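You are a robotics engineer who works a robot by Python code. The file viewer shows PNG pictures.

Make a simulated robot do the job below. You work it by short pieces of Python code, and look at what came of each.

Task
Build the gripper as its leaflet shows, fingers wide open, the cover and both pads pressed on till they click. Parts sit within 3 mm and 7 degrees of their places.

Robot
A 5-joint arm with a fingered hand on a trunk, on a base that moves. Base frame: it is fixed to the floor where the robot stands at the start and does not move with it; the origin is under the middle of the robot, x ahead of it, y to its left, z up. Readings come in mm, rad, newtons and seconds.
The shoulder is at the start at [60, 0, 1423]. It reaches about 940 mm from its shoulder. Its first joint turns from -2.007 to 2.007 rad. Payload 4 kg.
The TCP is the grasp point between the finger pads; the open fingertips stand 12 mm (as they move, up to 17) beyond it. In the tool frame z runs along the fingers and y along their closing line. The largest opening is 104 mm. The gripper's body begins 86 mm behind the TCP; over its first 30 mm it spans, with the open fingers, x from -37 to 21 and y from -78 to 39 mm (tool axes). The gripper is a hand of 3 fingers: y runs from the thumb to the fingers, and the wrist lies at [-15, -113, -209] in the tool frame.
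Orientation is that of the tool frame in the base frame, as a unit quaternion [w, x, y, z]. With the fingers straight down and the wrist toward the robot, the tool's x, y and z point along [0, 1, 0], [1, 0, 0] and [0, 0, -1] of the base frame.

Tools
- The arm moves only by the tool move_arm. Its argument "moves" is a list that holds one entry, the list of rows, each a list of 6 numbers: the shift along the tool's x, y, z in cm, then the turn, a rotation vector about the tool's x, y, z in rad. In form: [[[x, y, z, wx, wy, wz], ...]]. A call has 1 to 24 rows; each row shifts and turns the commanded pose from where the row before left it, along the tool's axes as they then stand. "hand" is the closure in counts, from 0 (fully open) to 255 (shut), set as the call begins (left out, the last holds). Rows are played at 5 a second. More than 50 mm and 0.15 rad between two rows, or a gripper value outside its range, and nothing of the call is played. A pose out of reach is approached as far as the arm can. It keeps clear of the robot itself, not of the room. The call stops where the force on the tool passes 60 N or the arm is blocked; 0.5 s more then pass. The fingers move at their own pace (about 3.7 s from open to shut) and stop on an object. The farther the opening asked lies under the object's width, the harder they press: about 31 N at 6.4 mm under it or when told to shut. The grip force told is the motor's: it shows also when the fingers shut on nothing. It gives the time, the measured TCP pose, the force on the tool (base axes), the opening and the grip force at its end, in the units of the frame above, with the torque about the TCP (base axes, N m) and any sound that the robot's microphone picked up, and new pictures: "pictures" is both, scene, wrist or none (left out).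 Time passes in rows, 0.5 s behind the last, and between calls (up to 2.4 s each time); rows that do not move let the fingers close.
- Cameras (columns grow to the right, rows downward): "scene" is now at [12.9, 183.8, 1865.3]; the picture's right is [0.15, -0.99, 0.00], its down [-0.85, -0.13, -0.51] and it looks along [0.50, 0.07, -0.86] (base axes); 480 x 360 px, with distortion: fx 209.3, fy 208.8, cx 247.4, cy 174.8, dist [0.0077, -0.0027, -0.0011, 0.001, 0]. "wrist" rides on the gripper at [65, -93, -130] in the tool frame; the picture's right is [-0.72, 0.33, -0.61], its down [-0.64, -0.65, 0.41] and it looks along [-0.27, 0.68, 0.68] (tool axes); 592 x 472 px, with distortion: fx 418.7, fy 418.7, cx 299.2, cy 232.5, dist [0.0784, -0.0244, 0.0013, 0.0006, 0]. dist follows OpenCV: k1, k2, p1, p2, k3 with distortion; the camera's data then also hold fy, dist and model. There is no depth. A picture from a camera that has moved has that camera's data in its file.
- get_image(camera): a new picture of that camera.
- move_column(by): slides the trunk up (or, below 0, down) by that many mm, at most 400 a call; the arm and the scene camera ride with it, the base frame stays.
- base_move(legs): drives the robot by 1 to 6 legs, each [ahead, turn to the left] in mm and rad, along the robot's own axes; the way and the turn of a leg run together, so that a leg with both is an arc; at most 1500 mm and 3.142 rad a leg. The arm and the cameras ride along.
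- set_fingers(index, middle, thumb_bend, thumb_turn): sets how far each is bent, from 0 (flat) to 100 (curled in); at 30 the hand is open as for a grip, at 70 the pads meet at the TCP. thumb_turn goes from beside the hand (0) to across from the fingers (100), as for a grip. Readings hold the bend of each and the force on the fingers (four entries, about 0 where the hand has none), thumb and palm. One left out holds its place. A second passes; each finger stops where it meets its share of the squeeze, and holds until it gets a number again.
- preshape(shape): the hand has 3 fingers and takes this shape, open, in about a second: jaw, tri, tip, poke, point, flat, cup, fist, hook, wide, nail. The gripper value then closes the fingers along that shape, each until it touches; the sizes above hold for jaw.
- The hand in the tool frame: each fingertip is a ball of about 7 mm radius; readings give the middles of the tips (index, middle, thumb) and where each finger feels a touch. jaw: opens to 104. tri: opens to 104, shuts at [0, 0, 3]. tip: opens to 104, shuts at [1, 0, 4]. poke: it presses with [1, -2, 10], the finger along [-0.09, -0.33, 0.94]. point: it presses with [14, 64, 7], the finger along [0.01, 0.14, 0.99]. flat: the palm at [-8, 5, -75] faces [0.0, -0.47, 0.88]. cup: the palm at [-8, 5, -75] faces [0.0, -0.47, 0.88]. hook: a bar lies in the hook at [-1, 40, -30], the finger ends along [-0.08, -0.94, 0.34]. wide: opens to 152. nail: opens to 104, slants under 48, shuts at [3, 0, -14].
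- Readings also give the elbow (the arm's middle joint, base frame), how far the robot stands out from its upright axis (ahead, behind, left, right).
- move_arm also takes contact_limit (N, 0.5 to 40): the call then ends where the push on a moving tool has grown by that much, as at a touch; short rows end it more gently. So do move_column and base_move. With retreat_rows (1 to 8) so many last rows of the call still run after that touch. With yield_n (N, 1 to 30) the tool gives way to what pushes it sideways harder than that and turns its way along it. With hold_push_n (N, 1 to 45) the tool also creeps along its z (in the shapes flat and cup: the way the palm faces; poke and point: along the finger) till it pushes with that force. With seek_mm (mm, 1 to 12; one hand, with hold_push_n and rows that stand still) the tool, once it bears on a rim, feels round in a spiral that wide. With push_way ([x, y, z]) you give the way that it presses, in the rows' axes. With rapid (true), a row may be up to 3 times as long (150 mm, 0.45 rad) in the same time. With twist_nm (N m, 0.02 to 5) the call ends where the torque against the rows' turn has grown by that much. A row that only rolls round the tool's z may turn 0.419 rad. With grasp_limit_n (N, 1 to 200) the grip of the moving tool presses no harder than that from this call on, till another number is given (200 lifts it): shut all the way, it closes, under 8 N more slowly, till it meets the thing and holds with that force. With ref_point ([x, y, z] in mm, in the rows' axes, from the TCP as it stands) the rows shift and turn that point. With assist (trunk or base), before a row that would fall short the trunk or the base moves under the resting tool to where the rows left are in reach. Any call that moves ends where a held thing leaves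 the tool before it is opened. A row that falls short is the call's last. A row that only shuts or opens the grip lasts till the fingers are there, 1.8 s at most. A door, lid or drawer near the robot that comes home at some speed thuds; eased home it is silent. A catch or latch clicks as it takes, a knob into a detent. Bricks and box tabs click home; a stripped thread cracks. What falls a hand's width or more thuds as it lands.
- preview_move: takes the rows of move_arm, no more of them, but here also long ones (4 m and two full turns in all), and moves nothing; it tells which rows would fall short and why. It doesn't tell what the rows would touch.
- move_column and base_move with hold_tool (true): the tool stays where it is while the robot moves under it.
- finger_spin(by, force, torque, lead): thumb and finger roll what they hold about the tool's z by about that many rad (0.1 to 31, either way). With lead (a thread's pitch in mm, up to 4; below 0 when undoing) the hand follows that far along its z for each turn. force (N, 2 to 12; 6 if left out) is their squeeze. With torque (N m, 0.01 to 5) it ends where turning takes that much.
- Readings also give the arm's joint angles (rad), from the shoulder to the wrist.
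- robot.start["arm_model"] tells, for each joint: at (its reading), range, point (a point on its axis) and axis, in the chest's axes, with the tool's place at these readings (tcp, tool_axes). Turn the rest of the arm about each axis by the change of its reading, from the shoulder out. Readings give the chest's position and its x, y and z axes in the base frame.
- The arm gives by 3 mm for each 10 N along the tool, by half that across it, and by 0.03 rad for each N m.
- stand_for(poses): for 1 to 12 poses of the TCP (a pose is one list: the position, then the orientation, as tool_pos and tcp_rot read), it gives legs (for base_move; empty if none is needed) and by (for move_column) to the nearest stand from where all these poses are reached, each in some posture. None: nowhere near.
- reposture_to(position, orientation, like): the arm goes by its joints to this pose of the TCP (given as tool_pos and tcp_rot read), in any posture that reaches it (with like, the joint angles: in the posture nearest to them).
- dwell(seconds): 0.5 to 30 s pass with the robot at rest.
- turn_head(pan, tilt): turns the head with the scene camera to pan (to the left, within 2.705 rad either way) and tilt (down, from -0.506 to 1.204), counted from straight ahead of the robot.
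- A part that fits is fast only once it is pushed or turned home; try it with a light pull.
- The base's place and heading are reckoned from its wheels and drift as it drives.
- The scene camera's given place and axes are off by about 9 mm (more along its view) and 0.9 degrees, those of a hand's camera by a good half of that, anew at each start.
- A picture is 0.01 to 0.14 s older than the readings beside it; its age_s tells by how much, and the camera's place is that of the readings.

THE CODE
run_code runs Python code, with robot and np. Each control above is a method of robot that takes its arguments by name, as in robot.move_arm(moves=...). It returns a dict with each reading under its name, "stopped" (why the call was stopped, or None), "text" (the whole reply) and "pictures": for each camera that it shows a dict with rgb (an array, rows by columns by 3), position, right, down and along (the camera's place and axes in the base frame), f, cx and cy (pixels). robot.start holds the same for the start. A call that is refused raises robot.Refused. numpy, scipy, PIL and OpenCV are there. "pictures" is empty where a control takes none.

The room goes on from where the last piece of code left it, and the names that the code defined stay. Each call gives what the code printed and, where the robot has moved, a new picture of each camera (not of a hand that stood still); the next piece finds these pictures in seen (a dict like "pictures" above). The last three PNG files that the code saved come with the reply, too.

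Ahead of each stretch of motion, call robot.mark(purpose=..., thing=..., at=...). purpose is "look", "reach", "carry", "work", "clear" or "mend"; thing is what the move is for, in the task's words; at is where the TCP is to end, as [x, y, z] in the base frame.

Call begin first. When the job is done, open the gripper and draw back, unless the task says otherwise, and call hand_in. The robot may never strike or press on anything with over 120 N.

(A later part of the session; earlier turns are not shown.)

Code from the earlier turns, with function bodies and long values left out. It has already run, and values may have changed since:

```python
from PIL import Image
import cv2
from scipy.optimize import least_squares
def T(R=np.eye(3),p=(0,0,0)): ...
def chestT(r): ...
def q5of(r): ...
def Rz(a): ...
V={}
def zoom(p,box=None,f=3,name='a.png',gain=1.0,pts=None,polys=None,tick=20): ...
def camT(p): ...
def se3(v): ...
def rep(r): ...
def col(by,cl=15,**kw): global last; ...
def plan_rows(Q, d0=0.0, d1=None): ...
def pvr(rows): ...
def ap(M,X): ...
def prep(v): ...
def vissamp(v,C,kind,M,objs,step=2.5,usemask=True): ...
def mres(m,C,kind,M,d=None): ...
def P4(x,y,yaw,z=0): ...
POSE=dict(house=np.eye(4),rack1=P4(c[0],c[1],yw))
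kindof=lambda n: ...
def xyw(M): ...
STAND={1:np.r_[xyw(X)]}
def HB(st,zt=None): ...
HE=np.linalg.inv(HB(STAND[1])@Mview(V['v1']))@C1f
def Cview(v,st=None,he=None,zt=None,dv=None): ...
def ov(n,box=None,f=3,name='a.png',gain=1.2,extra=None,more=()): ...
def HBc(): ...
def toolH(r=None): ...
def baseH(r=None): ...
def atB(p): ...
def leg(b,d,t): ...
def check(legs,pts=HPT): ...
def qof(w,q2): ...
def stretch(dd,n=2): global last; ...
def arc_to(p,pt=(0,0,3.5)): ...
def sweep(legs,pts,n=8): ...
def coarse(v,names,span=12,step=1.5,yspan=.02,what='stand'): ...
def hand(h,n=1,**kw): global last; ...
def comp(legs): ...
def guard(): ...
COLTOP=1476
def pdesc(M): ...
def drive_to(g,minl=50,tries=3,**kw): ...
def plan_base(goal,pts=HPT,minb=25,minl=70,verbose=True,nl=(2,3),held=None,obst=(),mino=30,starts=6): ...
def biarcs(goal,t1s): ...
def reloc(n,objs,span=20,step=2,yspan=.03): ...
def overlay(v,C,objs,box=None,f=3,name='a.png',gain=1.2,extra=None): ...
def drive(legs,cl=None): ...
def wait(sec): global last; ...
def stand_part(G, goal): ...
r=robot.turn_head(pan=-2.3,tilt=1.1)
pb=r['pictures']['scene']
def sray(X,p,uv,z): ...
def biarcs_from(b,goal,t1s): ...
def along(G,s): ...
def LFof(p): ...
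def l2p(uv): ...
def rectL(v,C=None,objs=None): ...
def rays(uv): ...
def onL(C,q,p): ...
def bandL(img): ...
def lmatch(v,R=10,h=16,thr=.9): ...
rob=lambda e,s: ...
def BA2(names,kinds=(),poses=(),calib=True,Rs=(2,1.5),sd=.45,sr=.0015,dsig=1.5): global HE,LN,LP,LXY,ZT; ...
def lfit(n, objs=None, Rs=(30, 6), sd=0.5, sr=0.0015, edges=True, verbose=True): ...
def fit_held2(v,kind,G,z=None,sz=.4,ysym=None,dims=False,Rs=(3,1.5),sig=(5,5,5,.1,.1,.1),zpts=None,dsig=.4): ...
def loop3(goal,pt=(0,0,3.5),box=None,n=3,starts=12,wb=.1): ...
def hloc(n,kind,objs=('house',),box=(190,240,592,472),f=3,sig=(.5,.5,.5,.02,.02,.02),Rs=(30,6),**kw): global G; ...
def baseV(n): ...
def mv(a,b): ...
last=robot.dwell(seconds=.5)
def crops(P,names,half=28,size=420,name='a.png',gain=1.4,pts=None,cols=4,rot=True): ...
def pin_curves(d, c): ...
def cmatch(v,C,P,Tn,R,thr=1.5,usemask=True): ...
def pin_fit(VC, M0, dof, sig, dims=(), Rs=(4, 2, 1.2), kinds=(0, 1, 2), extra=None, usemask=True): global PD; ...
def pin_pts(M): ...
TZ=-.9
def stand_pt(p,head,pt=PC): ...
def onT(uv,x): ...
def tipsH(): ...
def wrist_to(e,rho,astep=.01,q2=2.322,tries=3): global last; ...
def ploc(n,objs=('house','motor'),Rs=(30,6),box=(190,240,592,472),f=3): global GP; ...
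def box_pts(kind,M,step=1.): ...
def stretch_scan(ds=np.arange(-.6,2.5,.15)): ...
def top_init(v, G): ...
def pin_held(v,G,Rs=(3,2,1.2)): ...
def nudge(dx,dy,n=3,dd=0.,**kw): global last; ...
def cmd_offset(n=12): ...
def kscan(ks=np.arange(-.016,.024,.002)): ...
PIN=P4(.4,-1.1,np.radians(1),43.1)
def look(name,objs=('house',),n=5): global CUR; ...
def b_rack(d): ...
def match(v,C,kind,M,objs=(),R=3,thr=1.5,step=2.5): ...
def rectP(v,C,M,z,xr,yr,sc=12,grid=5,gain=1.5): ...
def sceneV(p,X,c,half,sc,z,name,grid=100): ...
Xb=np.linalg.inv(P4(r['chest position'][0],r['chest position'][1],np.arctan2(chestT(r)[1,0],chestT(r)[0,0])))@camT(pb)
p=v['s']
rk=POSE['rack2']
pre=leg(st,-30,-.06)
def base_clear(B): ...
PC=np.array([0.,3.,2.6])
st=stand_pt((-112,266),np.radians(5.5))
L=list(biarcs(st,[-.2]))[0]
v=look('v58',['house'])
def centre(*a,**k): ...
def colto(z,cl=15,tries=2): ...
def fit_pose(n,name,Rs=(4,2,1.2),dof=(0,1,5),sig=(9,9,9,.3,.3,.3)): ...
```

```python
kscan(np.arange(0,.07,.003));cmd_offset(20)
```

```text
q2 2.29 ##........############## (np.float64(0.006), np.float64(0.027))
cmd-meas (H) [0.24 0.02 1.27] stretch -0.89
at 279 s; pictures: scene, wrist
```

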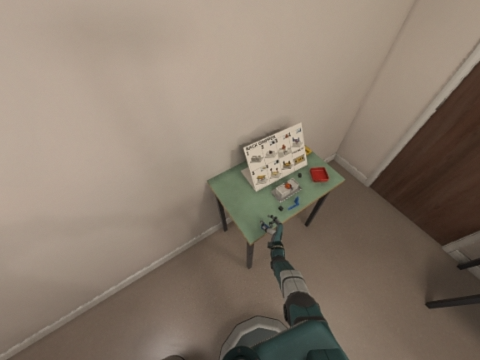

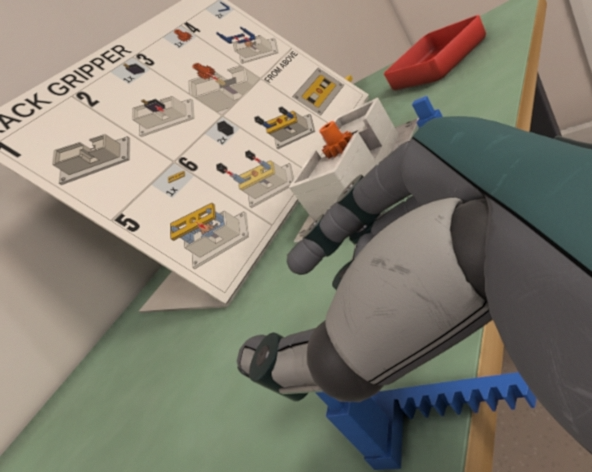

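```python
def kwin():
    q=q5of(last);ks=np.arange(-.04,.05,.002);ok=[k for k in ks if not pvr(plan_rows([q+np.array([0,k,-k*1.96,k*.96+.045,0])]))];print('q2',q[1],'win',(round(min(ok),3),round(max(ok),3)) if ok else None);return (min(ok),max(ok)) if ok else None
def recentre(frac=.85):
    global last
    w=kwin();q=q5of(last);k=w[0]+frac*(w[1]-w[0])
    if abs(k)>.003: last=robot.move_arm(moves=[plan_rows([q+np.array([0,k,-k*1.96,k*.96,0])])],pictures='none');rep(last)
recentre()
drive(comp(arc_to(POSE['rack2'][:2,3],PC)),4)
def seat(n,name,objs=('house',),box=(190,200,592,472),f=3,fit=True):
    v=look(n,list(objs));lfit(n);v['objs']=list(objs)+[name]
    if fit: fit_pose(n,name,(2,1.2),sig=(.5,.5,.5,.1,.1,.02))
    X=np.linalg.inv(POSE[name])@toolH()@se3(v['dv']);print('pinch in part',ap(X,PC).round(1),'tips',ap(X,np.array(last['fingertips']))[[0,2]].round(1).tolist());ov(n,box,f);return v
v=seat('v59','rack2')
```

```text
q2 2.29 win (np.float64(0.006), np.float64(0.026))
t 279.3 tcp [279.6, 491.2, 895.3] q [-1.246  2.29   0.38  -0.932  1.431] col 1475.9 F [0.1, 1.1, -0.2] w 38.9 0.1 []
arc [-26.61   -0.025] final head 3.9947567656005107
t 280.4 tcp [271.2, 503.2, 894.2] q [-1.246  2.297  0.367 -0.925  1.431] col 1476.3 F [-0.2, 0.4, 0.6] w 38.9 0.1 []
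  base want [-666.815  667.679   -1.838] odom [-667.974  666.024   -1.836] xyz [-116.7  272.8   94.6] head 3.9 e 12.5 rho 0.5
v59 leaf 181 0.05 [('house', 152, 0.29)] dv [-0.6 -0.   0.1] xyz [-116.3  272.9   94.1] head 3.9 e 12.6 rho 0.5 shift [ 0.4  0.2 -0.7]
rack2 xyz [-112.7  268.3   -0.9] tilt(x,y) [0. 0.] yaw 102.3 117 0.16
pinch in part [[ 2.   0.5 94.4]] tips [[-21.2, 2.8, 94.6], [31.5, -4.4, 94.0]]
at 280 s; pictures: scene, wrist, a.png
```

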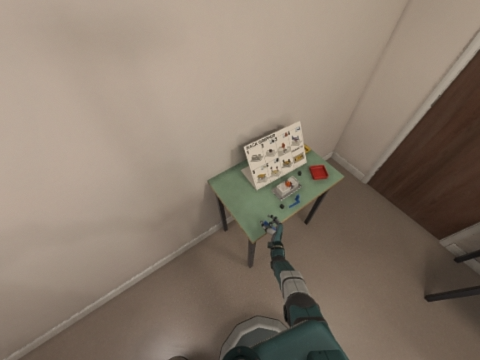

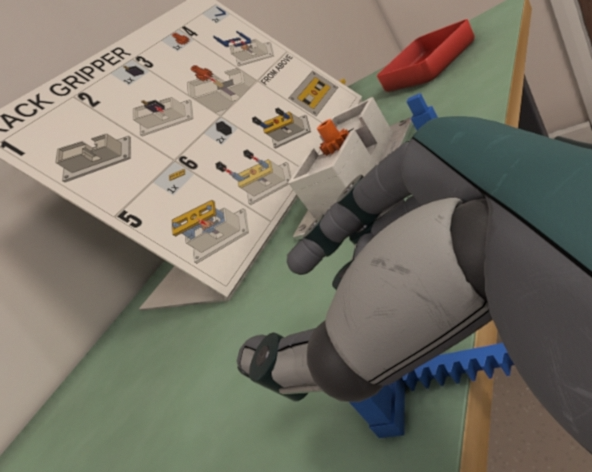

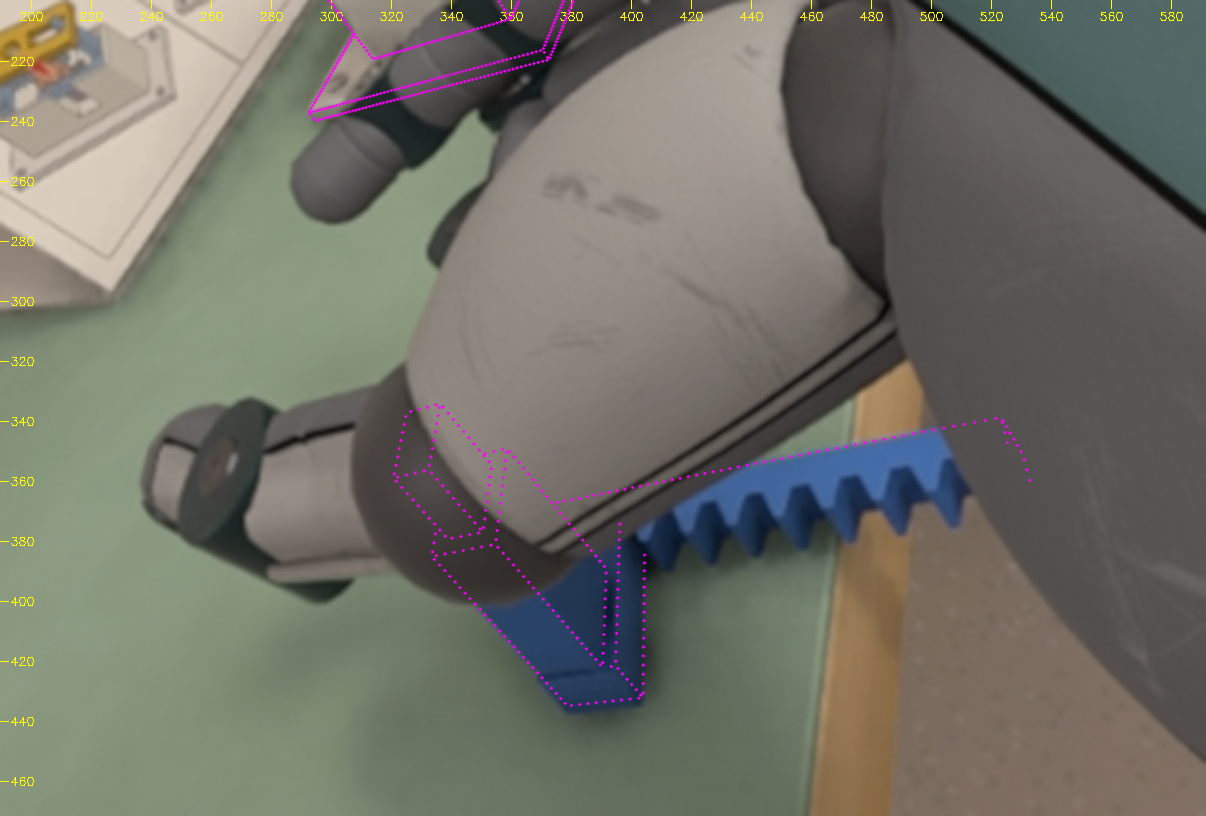

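```python
colto(last['chest position'][2]-58.5,2.5)
v=seat('v60','rack2')
X=ap(np.linalg.inv(POSE['rack2'])@toolH()@se3(v['dv']),PC)[0]
if not last['stopped'] and abs(X[0])<3 and abs(X[1])<1.6 and abs(X[2]-35.5)<2:
    hand(255,2);v=look('v61',['house']);lfit('v61');G=np.linalg.inv(toolH()@se3(v['dv']))@POSE['rack2']
    overlay(v,HE,[('rack',G)],(190,200,592,472),3,'b.png',1.4)
```

```text
t 284.9 tcp [272.4, 501.8, 835.8] q [-1.246  2.297  0.368 -0.923  1.431] col 1416.2 F [-0.2, 0.7, 0.7] w 38.9 0.1 []
v60 leaf 160 0.04 [('house', 113, 0.37)] dv [ 1.5  0.  -0.3] xyz [-116.2  272.    34.8] head 3.9 e 12.6 rho 0.4 shift [-0.1  0.6  0.4]
rack2 xyz [-112.9  268.6   -0.9] tilt(x,y) [0. 0.] yaw 103.7 150 0.3
pinch in part [[ 0.6  0.4 35.1]] tips [[-22.5, 3.3, 35.3], [30.0, -5.2, 34.7]]
t 287.0 tcp [272.3, 501.9, 836.1] q [-1.246  2.297  0.367 -0.923  1.431] col 1416.3 F [0.0, 0.1, -0.5] w 14.6 11.6 ['mean force: [0.25, -0.02, 0.02]', 'touch: [[0.4, 9.1, 2.6], -, [0.3, -10.5, 2.6]]']
   [[-0.4, 12.8, 4.0], [-8.1, -3.2, -53.0], [-0.2, -14.8, 3.3]] [10.4, 0.0, 0.1, 0.1, 10.6, 0.0]
v61 leaf 160 0.04 [('house', 109, 0.38)] dv [ 1.   0.  -0.2] xyz [-116.3  272.    35.1] head 3.9 e 12.6 rho 0.4 shift [-0.4  0.1  0.3]
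at 287 s; pictures: scene, wrist, a.png, b.png
```

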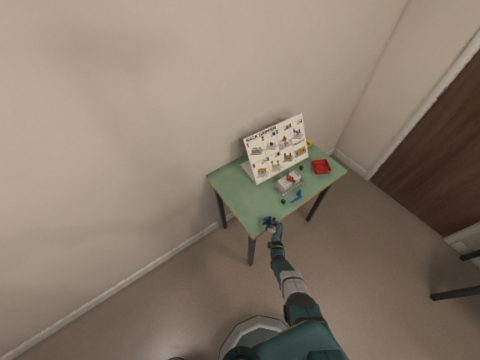

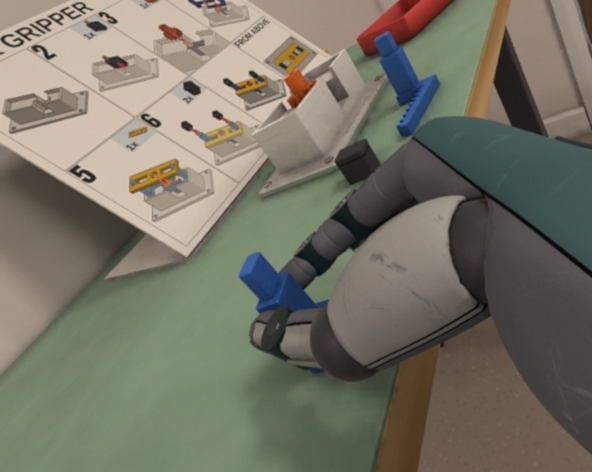

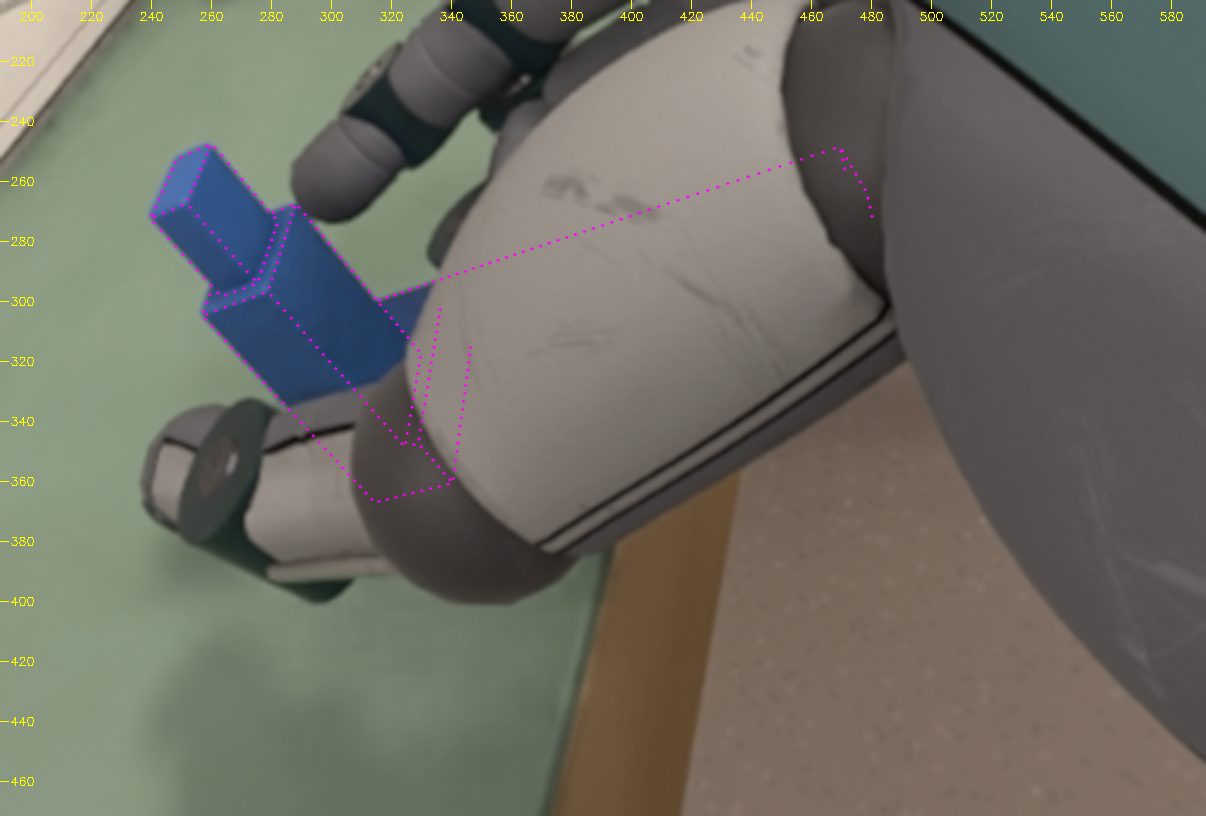

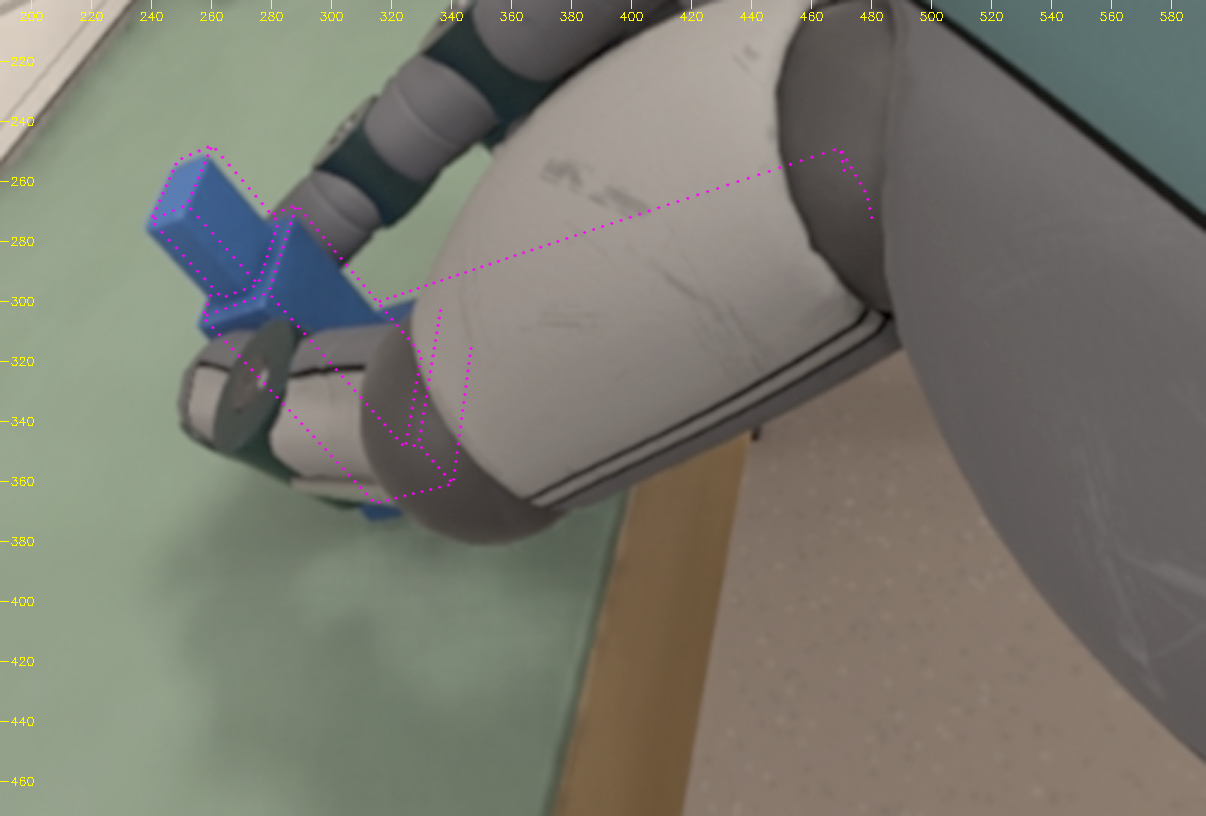

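```python
def showm(v,kind,G,box=(225,235,345,385),f=7,name='a.png',R=1.2,gain=1.6):
    m=match(v,HE,kind,G,(),R,step=.8);x0,y0,x1,y1=box
    im=np.clip(cv2.resize(v['w']['rgb'][y0:y1,x0:x1],None,fx=f,fy=f,interpolation=cv2.INTER_CUBIC)*gain,0,255).astype(np.uint8)
    mk=cv2.resize(v['m'][y0:y1,x0:x1],None,fx=f,fy=f,interpolation=cv2.INTER_NEAREST)>0;im[mk]=(im[mk]*.75).astype(np.uint8)
    for p in vissamp(v,HE,kind,G,(),1.,False)[3]: cv2.circle(im,tuple(((p-[x0,y0]+.5)*f).astype(int)),1,(255,0,255),-1)
    for p in m['u']: cv2.circle(im,tuple(((p-[x0,y0]+.5)*f).astype(int)),1,(0,255,0),-1)
    Image.fromarray(im).save(name)
v=V['v61'];v['objs']=['house','rack2'];coarse(v,['rack2'],4,.5,.12,'pose');fit_pose('v61','rack2',(2,1.2))
G=np.linalg.inv(toolH()@se3(v['dv']))@POSE['rack2'];showm(v,'rack',G)
```

```text
coarse 2.8 -0.04 [-0.5  2.5]
rack2 xyz [-113.3  270.9   -0.9] tilt(x,y) [0. 0.] yaw 100.3 98 0.41
at 287 s; pictures: a.png
```

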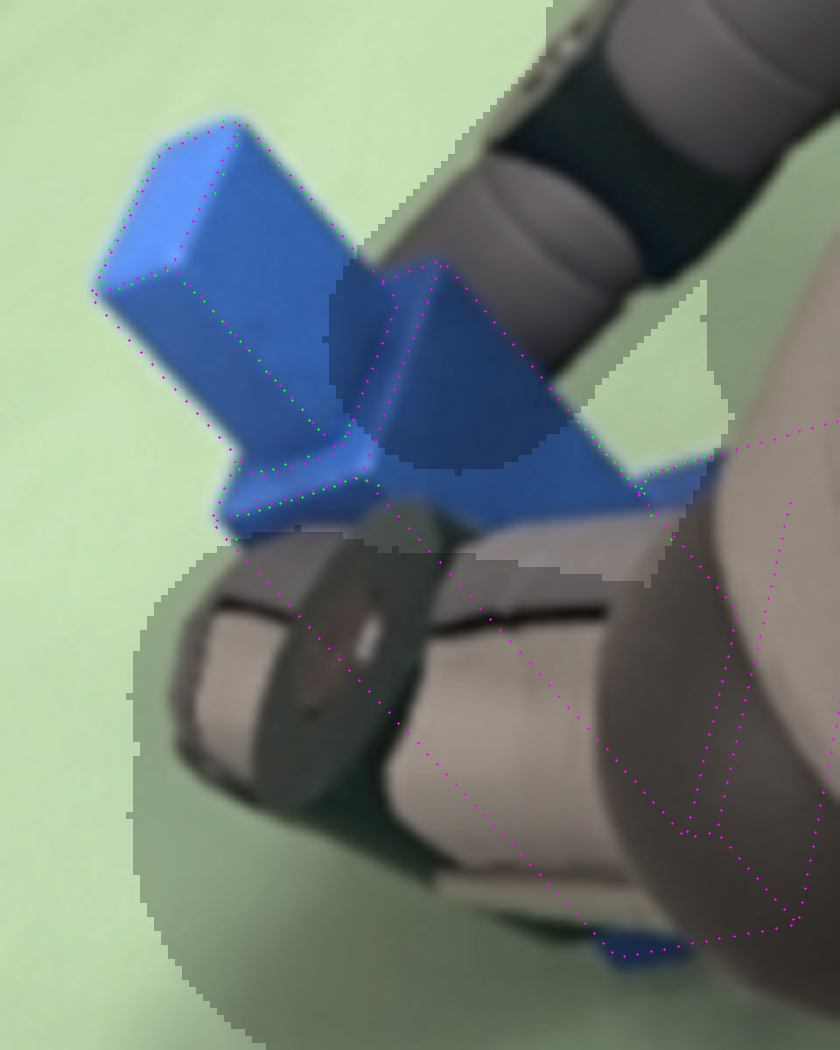

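```python
def colmask(v,kind):
    im=v['w']['rgb'].astype(float)
    if kind=='rack': return (im[...,2]>1.45*im[...,0])&(im[...,2]>1.15*im[...,1])
    if kind=='cover': return (im[...,0]>1.7*im[...,2])&(im[...,1]>1.35*im[...,2])&(im[...,1]>.6*im[...,0])
    if kind=='pad': return im.mean(2)<.5*np.median(im.mean(2))
def ekey(I,U): return [(int(i),)+tuple(int(a) if a in (0,1) else 2 for a in u) for i,u in zip(I,U)]
def match2(v,C,kind,M,R,objs=(),step=.7):
    prep(v);w=dict(v);w['m']=(1-cv2.dilate(colmask(v,kind).astype(np.uint8),cv2.getStructuringElement(cv2.MORPH_ELLIPSE,(2*int(R+1)+1,)*2))).astype(np.uint8)
    m=match(w,C,kind,M,objs,R,step=step);cm=colmask(v,kind)
    at=lambda p:cm[np.clip(np.round(p[:,1]).astype(int),0,471),np.clip(np.round(p[:,0]).astype(int),0,591)]
    t=np.c_[m['N'][:,1],-m['N'][:,0]];k=np.zeros(len(t),bool)
    for s in (1.3,-1.3): k|=at(m['u']+s*m['N']+1.5*t)&at(m['u']+s*m['N']-1.5*t)
    return {a:b[k] for a,b in m.items()}
def ebias(v,C,kind,M,R=2.5):
    m=match2(v,C,kind,M,R);e=mres(m,C,kind,M)/m['w'];K=ekey(m['I'],m['U']);B={}
    for k in set(K):
        x=e[[a==k for a in K]]
        if len(x)>=3: B[k]=float(np.median(x))
    return B
def fit3(v,C,kind,G,B,piv,sig,Rs=(3,2,1.5),extra=None,objs=()):
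    x=np.zeros(6);sig=np.array(sig);Mx=lambda p:G@T(p=piv)@se3(p)@T(p=-np.array(piv,float))
    for R in Rs:
        m=match2(v,C,kind,Mx(x),R,objs);K=ekey(m['I'],m['U']);b=np.array([B.get(k,0.) for k in K]);w=np.array([1. if (k in B or not B) else .3 for k in K])
        e=lambda p:(mres(m,C,kind,Mx(p))-b*m['w'])
        o=least_squares(lambda p:np.r_[rob(e(p),.3)*.4*w,p/sig,extra(Mx(p)) if extra else []],x,x_scale='jac');x=o.x
    s=np.sqrt(np.diag(np.linalg.inv(o.jac.T@o.jac)));print('fit',x[:3].round(2),np.degrees(x[3:]).round(2),'+-',s[:3].round(2),np.degrees(s[3:]).round(2),len(K),np.median(abs(e(x))).round(2));v['mm']=m
    return Mx(x)
R2=P4(-112.75,268.35,np.radians(102.35),TZ)
BR=ebias(V['v60'],Cview(V['v60']),'rack',R2);B9=ebias(V['v59'],Cview(V['v59']),'rack',R2);print({k:round(x,1) for k,x in BR.items()},{k:round(x,1) for k,x in B9.items()})
for k in B9:
    if k[0]==2 and k[1]==1: BR.setdefault(k,B9[k]*1.2)
v=V['v61'];MT=Cview(v)@np.linalg.inv(HE)
G=fit3(v,HE,'rack',G,BR,(0,0,35),(2,2,.2,.02,.02,.1));print(pdesc(MT@G))
robot.mark(purpose='carry',thing='rack (rear)',at=atB([0,52,79]))
colto(COLTOP)
def rloc(n,objs=('house',),Rs=(30,6),box=(190,220,592,472),f=3,sig=(.5,.25,.4,.1,.1,.1),gz=35):
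    global G
    v=look(n,list(objs));lfit(n,Rs=Rs);G=fit3(v,HE,'rack',G,BR,(0,0,gz),sig);M=toolH()@se3(v['dv'])@G;print(pdesc(M),'| mesh pt',ap(M,[-15,55.6,0])[0].round(1),'bar end',ap(M,[-24.1,71.6,0])[0].round(1),'heel',ap(M,[-24.1,-5.7,0])[0].round(1))
    ov(n,box,f,'a.png',1.3,more=[('rack',M)]);return M
M=rloc('v62')
```

```text
{(1, 0, 1, 2): 0.9, (0, 0, 2, 1): 0.3, (0, 2, 0, 1): -0.5, (1, 1, 2, 0): 0.5, (0, 1, 2, 1): -0.7, (1, 0, 2, 1): 0.6, (1, 2, 0, 1): -0.8, (2, 0, 2, 1): -0.4, (0, 0, 1, 2): 0.6, (1, 2, 1, 1): 0.4, (1, 1, 0, 2): 0.0, (1, 2, 1, 0): 1.6, (0, 2, 1, 1): 0.5, (1, 1, 1, 2): 1.4, (0, 1, 0, 2): 0.1, (0, 1, 1, 2): 0.1, (1, 1, 2, 1): -0.5} {(3, 0, 2, 1): 0.1, (2, 2, 1, 1): -1.0, (2, 1, 0, 2): 1.9, (2, 2, 1, 0): -0.1, (0, 0, 1, 2): 0.4, (2, 1, 1, 2): 1.4, (2, 1, 2, 1): -1.1, (0, 1, 0, 2): 0.0, (0, 2, 1, 0): -0.4, (0, 1, 1, 2): -0.3}
fit [-0.24  0.32  0.02] [-0.07  0.19  1.18] +- [0.23 0.22 0.17] [0.25 0.16 0.61] 208 0.1
xyz [-113.5  270.5   -0.9] tilt(x,y) [-0.1  0.2] yaw 101.5
t 291.3 tcp [272.2, 502.3, 895.4] q [-1.246  2.286  0.386 -0.934  1.431] col 1476.9 F [0.8, -0.4, 0.7] w 14.5 12.4 ['touch: [[-0.1, 8.5, 2.8], -, [-0.2, -10.4, 2.8]]']
v62 leaf 180 0.05 [('house', 159, 0.33)] dv [-1.  -0.   0.2] xyz [-116.7  271.7   95.2] head 3.8 e 12.6 rho 0.5 shift [-0.9 -0.8 -0.4]
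fit [ 0.01 -0.01 -0.07] [-0.49  0.31 -0.37] +- [0.21 0.18 0.16] [0.28 0.17 0.62] 201 0.12
xyz [-113.6  270.1   59.1] tilt(x,y) [-0.7  0.4] yaw 101.1 | mesh pt [-165.2  244.6   58.7] bar end [-179.2  232.6   58.7] heel [-103.3  247.5   59.4]
at 291 s; pictures: scene, wrist, a.png
```

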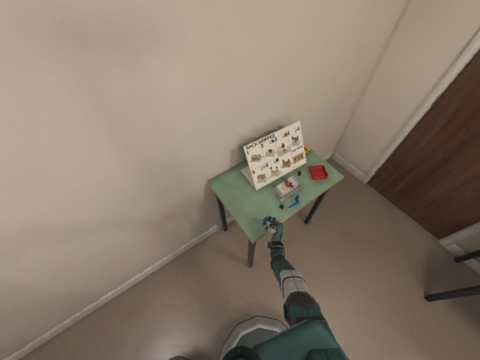

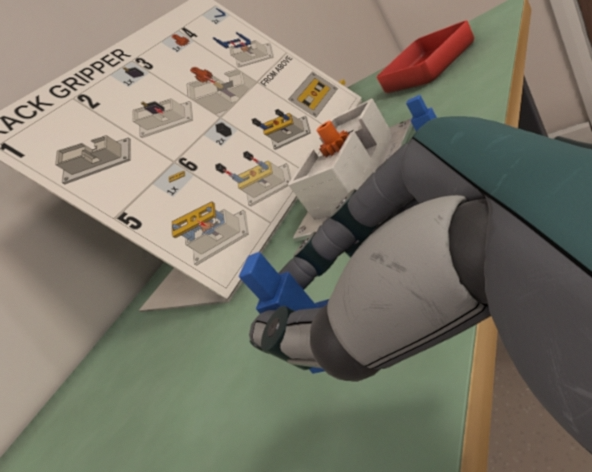

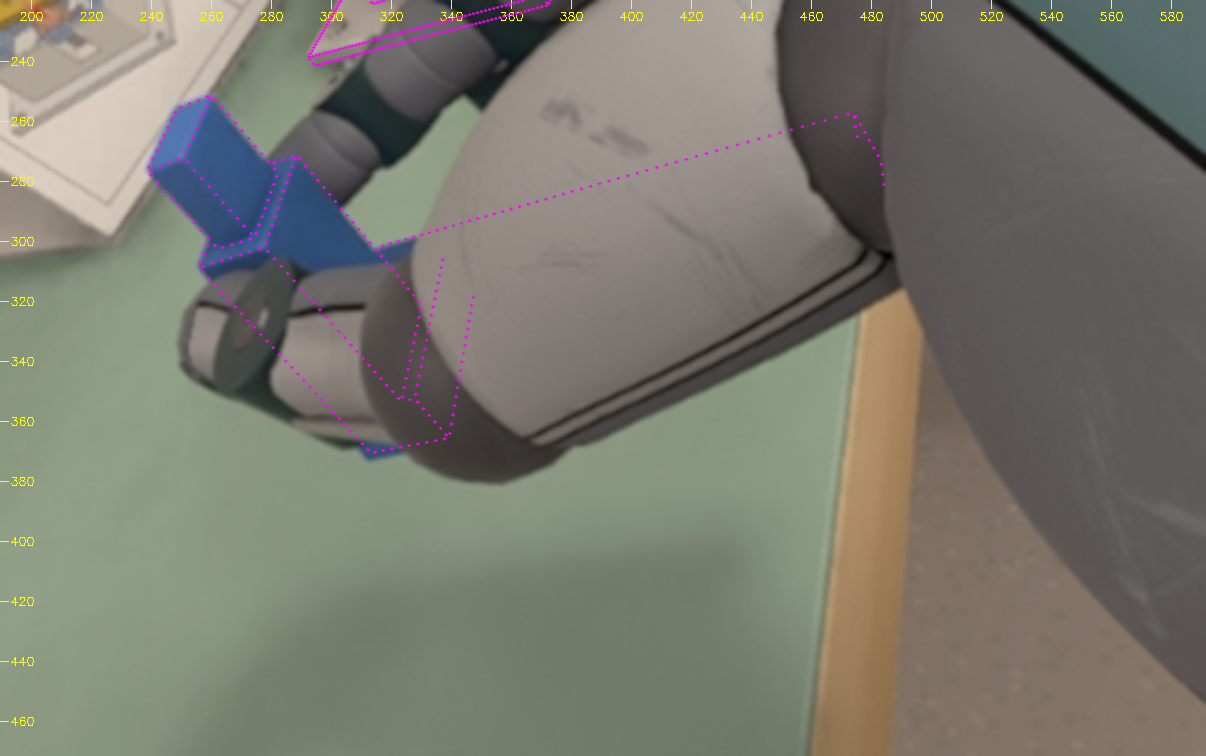

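```python
def baseH(r=None):
    C=chestT(r or last);return xyw(HBc()@P4(C[0,3],C[1,3],np.arctan2(C[1,0],C[0,0])))
def baseV(n):
    v=V[n];C=chestT(v['r']);return HB(STAND[v['st']])@P4(C[0,3],C[1,3],np.arctan2(C[1,0],C[0,0]))
def outline(P,step=3):
    P=np.array(P,float);return np.vstack([np.linspace(a,b,int(np.linalg.norm(a-b)/step)+2) for a,b in zip(P,np.roll(P,-1,0))])
RO=outline([(9,-6,0),(9,8,0),(-13,8,0),(-13,69,0),(-18,72,0),(-24,72,0),(-24,-6,0)])
def held_clear(legs,obst,pts=None,n=40):
    S=sweep(legs,ap(G,RO) if pts is None else pts,n)[...,:2];return [round(float(np.linalg.norm(S-o[:2],axis=2).min()-o[2]),1) for o in np.array(obst,float)]
OB=[(.4,-1,9),(-95.7,4.1,7)]
def rack_goal(mesh,yaw):
    p=np.array(mesh)-(Rz(np.radians(yaw))@[-15,55.6,0])[:2];return stand_part(G,(p[0],p[1],np.radians(yaw)))
fin=rack_goal((14.7,-.8),181);P0=leg(fin,11,.151);I=np.r_[leg(P0,-290,0)[:2],np.radians(-42)];print(fin,P0,I,base_clear(np.array([fin,leg(fin,46,.105)])))
for L in biarcs(I,np.arange(0,.5,.05)):
    S=sweep(L,PC[None],8)[:,0]
    print('  ',L.round(3).tolist(),np.round(check(L)),held_clear(L,OB),S.min(0).round(0),S.max(0).round(0))
```

```text
[-488.769 -422.252   -0.443] [-478.514 -426.202   -0.292] [-756.223 -342.671   -0.733] [71.037 35.155]
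   [[702.272, 0.0], [363.504, 1.104]] [ 16. 213.] [121.8, 37.1] [-299. -409.   96.] [-114.  269.   96.]
   [[747.084, 0.05], [311.974, 1.054]] [ 16. 210.] [121.8, 37.1] [-273. -428.   96.] [-114.  269.   96.]
   [[791.603, 0.1], [260.771, 1.004]] [ 16. 207.] [121.6, 37.1] [-247. -447.   96.] [-114.  269.   96.]
   [[835.83, 0.15], [209.892, 0.954]] [ 16. 201.] [121.1, 37.1] [-220. -464.   96.] [-114.  269.   96.]
   [[879.763, 0.2], [159.334, 0.904]] [ 16. 195.] [120.6, 37.1] [-192. -479.   96.] [-114.  269.   96.]
   [[923.402, 0.25], [109.093, 0.854]] [ 16. 187.] [119.8, 35.4] [-169. -493.   96.] [-107.  269.   96.]
   [[966.747, 0.3], [59.167, 0.804]] [ 16. 177.] [118.9, 30.6] [-153. -506.   96.] [-94. 269.  96.]
   [[1009.797, 0.35], [9.554, 0.754]] [ 16. 167.] [117.9, 25.2] [-152. -517.   96.] [-77. 269.  96.]
   [[1052.55, 0.4], [-39.749, 0.704]] [ 16. 157.] [113.5, 19.5] [-152. -527.   96.] [-59. 269.  96.]
   [[1095.006, 0.45], [-88.745, 0.654]] [ 16. 147.] [108.3, 14.1] [-152. -535.   96.] [-37. 269.  96.]
at 291 s; pictures: none, as the robot has not moved
```

```python
L=list(biarcs(I,[.12]))[0];drive(L)
M=rloc('v63',('house','rack1'),Rs=(80,6),box=None,f=2)
```

```text
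t 298.6 tcp [382.8, 205.6, 896.1] q [-1.246  2.297  0.367 -0.923  1.431] col 1476.1 F [0.0, -0.7, 0.8] w 14.1 11.5 ['touch: [[0.7, 8.4, 2.6], -, [-0.4, -10.2, 3.1]]']
  base want [-756.223 -342.671   -0.733] odom [-756.592 -341.737   -0.759] xyz [-148.5  -42.2   93.7] head 65.6 e 12.6 rho 0.4
v63 leaf 130 0.04 [('house', 134, 0.24), ('rack1', 149, 0.08)] dv [ 0.7  0.  -0.1] xyz [-154.6  -42.8   94.4] head 66.9 e 12.5 rho 0.4 shift [-6.2 -0.6 21.5]
fit [-0.07 -0.04 -0.01] [ 0.19 -0.02  0.91] +- [0.21 0.18 0.16] [0.29 0.18 0.62] 220 0.23
xyz [-151.7  -40.8   58.4] tilt(x,y) [-0.5 -0.3] yaw 165.0 | mesh pt [-151.6  -98.4   58.1] bar end [-146.9 -116.2   58.1] heel [-127.   -41.5   58.6]
at 299 s; pictures: scene, wrist, a.png
```

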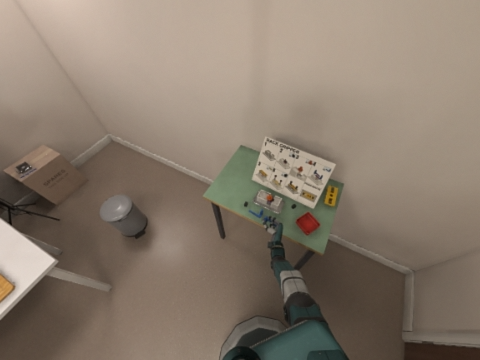

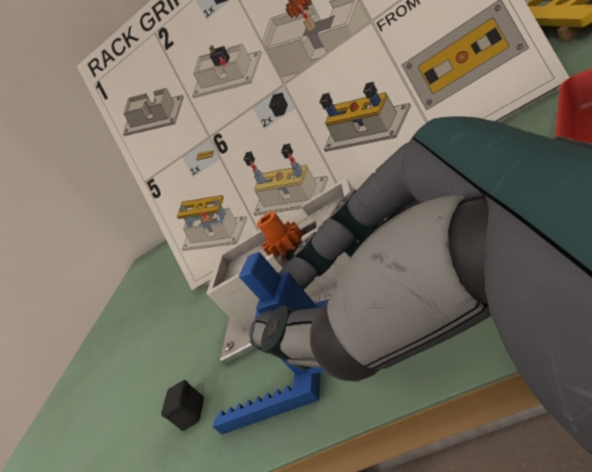

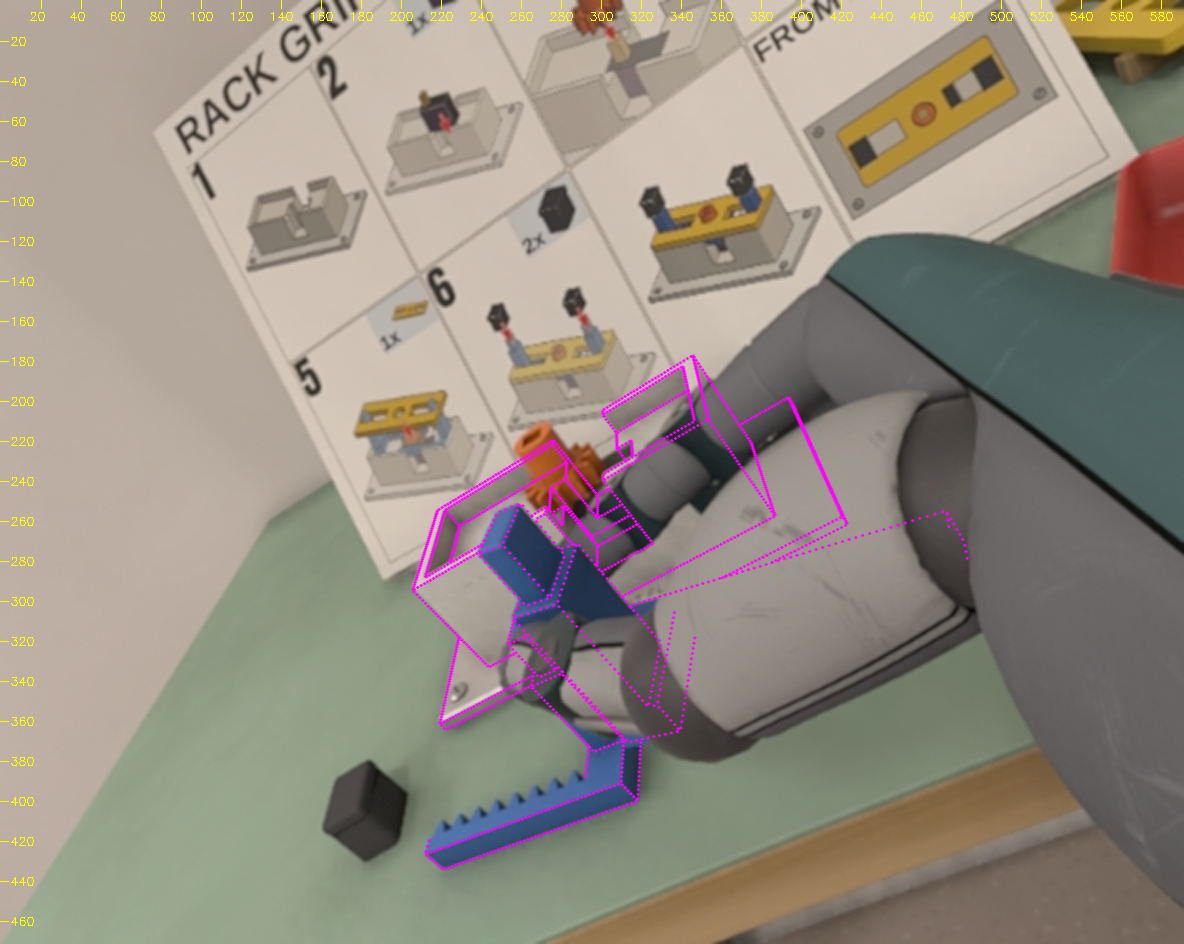

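```python
lfit('v56',['house'])
PIN=pin_fit([(V[n],Cview(V[n])) for n in ('v56','v63','v62','v60')],PIN,(0,1,2),(2,2,2),usemask=False,Rs=(2,1.2),kinds=(0,2));print(pdesc(PIN))
crops(PIN[:3,3]+[0,0,13],['v56','v63','v62'],size=590,cols=3,pts=pin_pts(PIN),half=22)
Image.fromarray(np.hstack([rectP(V[n],Cview(V[n]),np.eye(4),PIN[2,3]+9,(-25,25),(-22,22),18) for n in ('v56','v63')])).save('b.png')
fin=rack_goal((14.7,-.8),181);P0=leg(fin,11,.151);print(baseH(),fin,P0)
for L in biarcs(P0,np.arange(0.3,.7,.04)):
    print('  ',L.round(3).tolist(),np.round(check(L)),held_clear(L,OB))
```

```text
v56 leaf 127 0.04 [('house', 127, 0.21)] dv [-0.7 -0.   0.2] xyz [-3.4  1.5 63.7] head 30.1 e 12.7 rho 0.5 shift [0.4 0.  1.3]
pin fit [ 0.903  0.107 -0.613] +- [0.122 0.073 0.07 ] 220 0.22
xyz [ 1.3 -1.  42.5] tilt(x,y) [0. 0.] yaw 1.0
[-756.153 -355.386   -0.737] [-495.991 -413.984   -0.459] [-485.8   -418.097   -0.308]
   [[-188.765, 0.3], [458.684, 0.129]] [ 70. 136.] [53.3, 45.3]
   [[-163.026, 0.34], [434.032, 0.089]] [ 68. 136.] [53.3, 44.9]
   [[-137.185, 0.38], [409.279, 0.049]] [ 63. 136.] [53.3, 44.4]
   [[-111.242, 0.42], [384.425, 0.009]] [ 62. 136.] [53.3, 43.9]
   [[-85.196, 0.46], [359.47, -0.031]] [ 63. 136.] [53.3, 43.4]
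   [[-59.047, 0.5], [334.414, -0.071]] [ 66. 136.] [53.3, 43.0]
   [[-32.795, 0.54], [309.257, -0.111]] [ 70. 136.] [53.3, 42.5]
   [[-6.438, 0.58], [283.999, -0.151]] [ 70. 136.] [53.3, 42.0]
   [[20.022, 0.62], [258.64, -0.191]] [ 70. 136.] [53.3, 41.6]
   [[46.588, 0.66], [233.179, -0.231]] [ 70. 136.] [53.3, 41.0]
at 299 s; pictures: a.png, b.png
```

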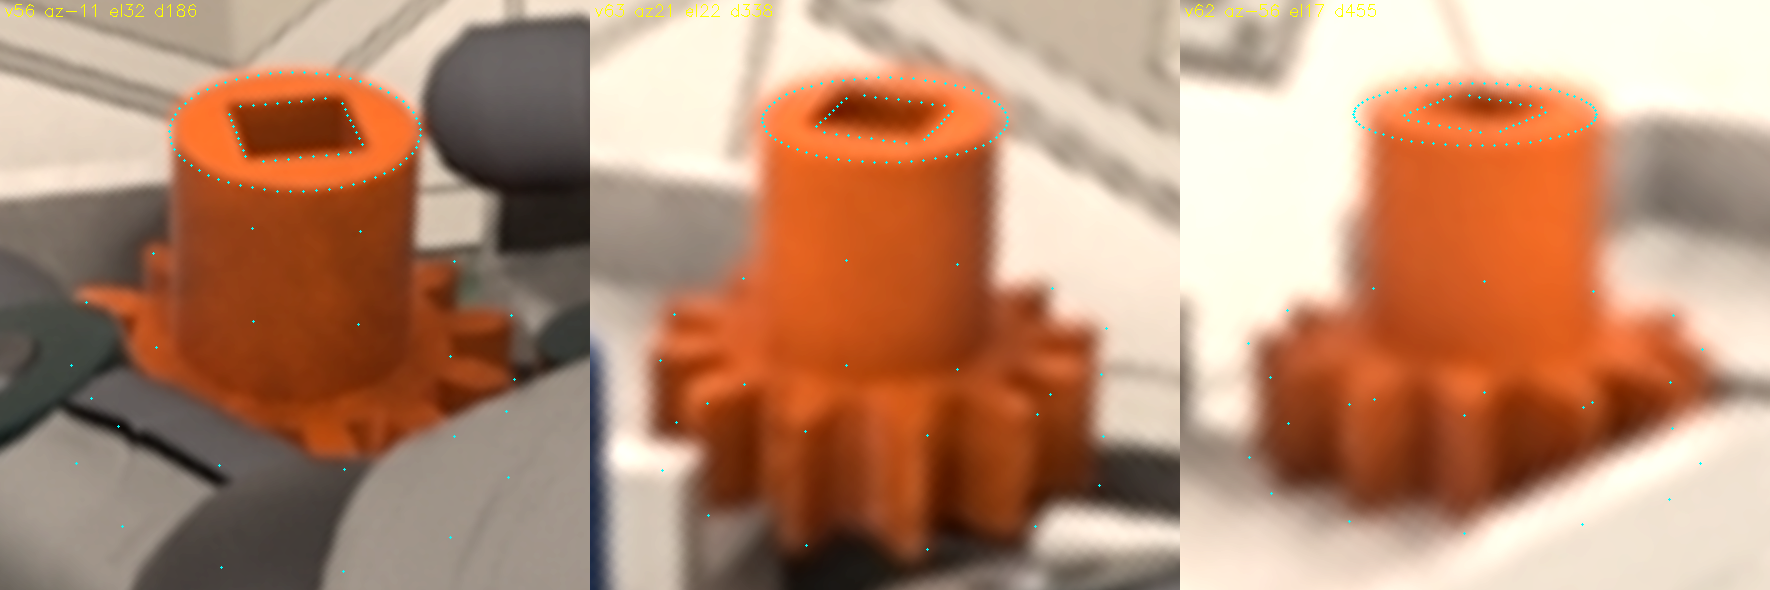

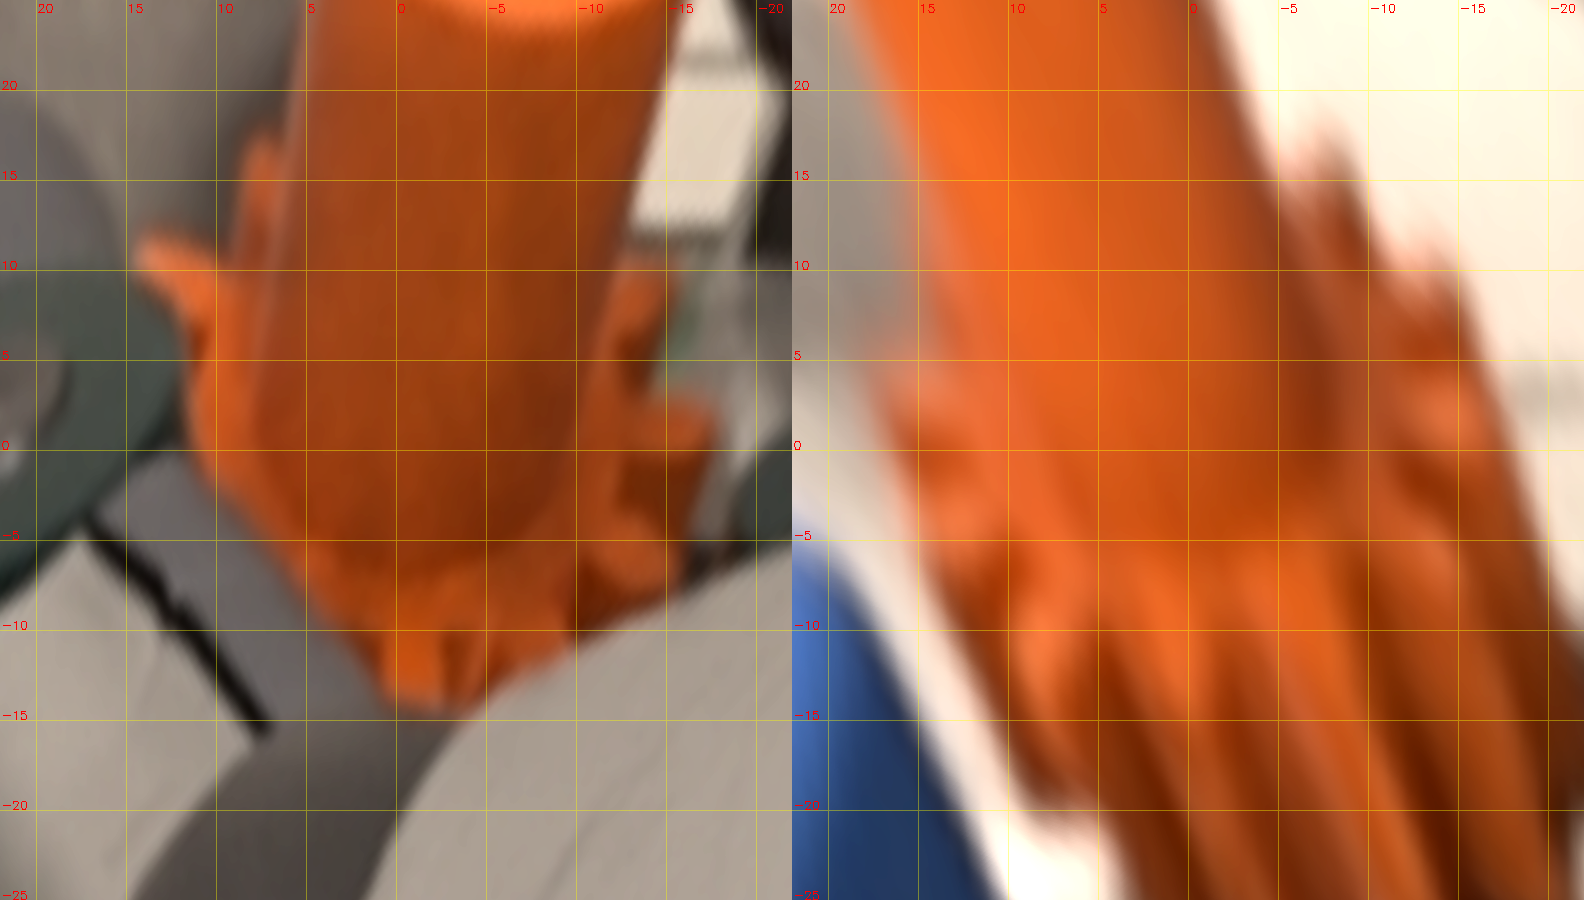

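```python
PIN=P4(.8,-.6,np.radians(-1),42.7)
L=list(biarcs(P0,[.58]))[0];drive(L)
M=rloc('v64',('house',),Rs=(60,6),box=None,f=2);print(baseH(),P0)
fin=rack_goal((14.9,-.8),181);print(xyw(np.linalg.inv(P4(*fin))@P4(*baseH())))
```

```text
t 300.7 tcp [342.6, 235.6, 894.3] q [-1.246  2.307  0.344 -0.913  1.431] col 1475.2 F [0.2, -0.6, -0.4] w 14.1 12.1 ['touch: [[-0.3, 8.7, 3.4], -, [-0.6, -10.5, 2.4]]', "stopped in leg 1: the robot was blocked (arm near the robot's body); the commanded pose is now the measured one"]
  base want [-485.8   -418.097   -0.308] odom [-757.64  -355.026   -0.666] xyz [-178.7    0.4   93.9] head 71.0 e 12.5 rho 0.5
v64 leaf 98 0.04 [('house', 104, 0.2)] dv [ 0.3  0.  -0.1] xyz [-180.1    2.3   94.2] head 71.1 e 12.5 rho 0.5 shift [-1.4  1.9  2.9]
fit [-0.03 -0.01  0.01] [ 0.01  0.12 -0.39] +- [0.21 0.18 0.16] [0.29 0.17 0.66] 228 0.23
xyz [-177.2    4.5   58.2] tilt(x,y) [-0.7 -0.3] yaw 168.9 | mesh pt [-173.1  -53.    58. ] bar end [-167.3  -70.4   58. ] heel [-152.4    5.4   58.5]
[-757.962 -354.822   -0.663] [-485.8   -418.097   -0.308]
[-265.303  -58.267   -0.211]
at 301 s; pictures: scene, wrist, a.png
```

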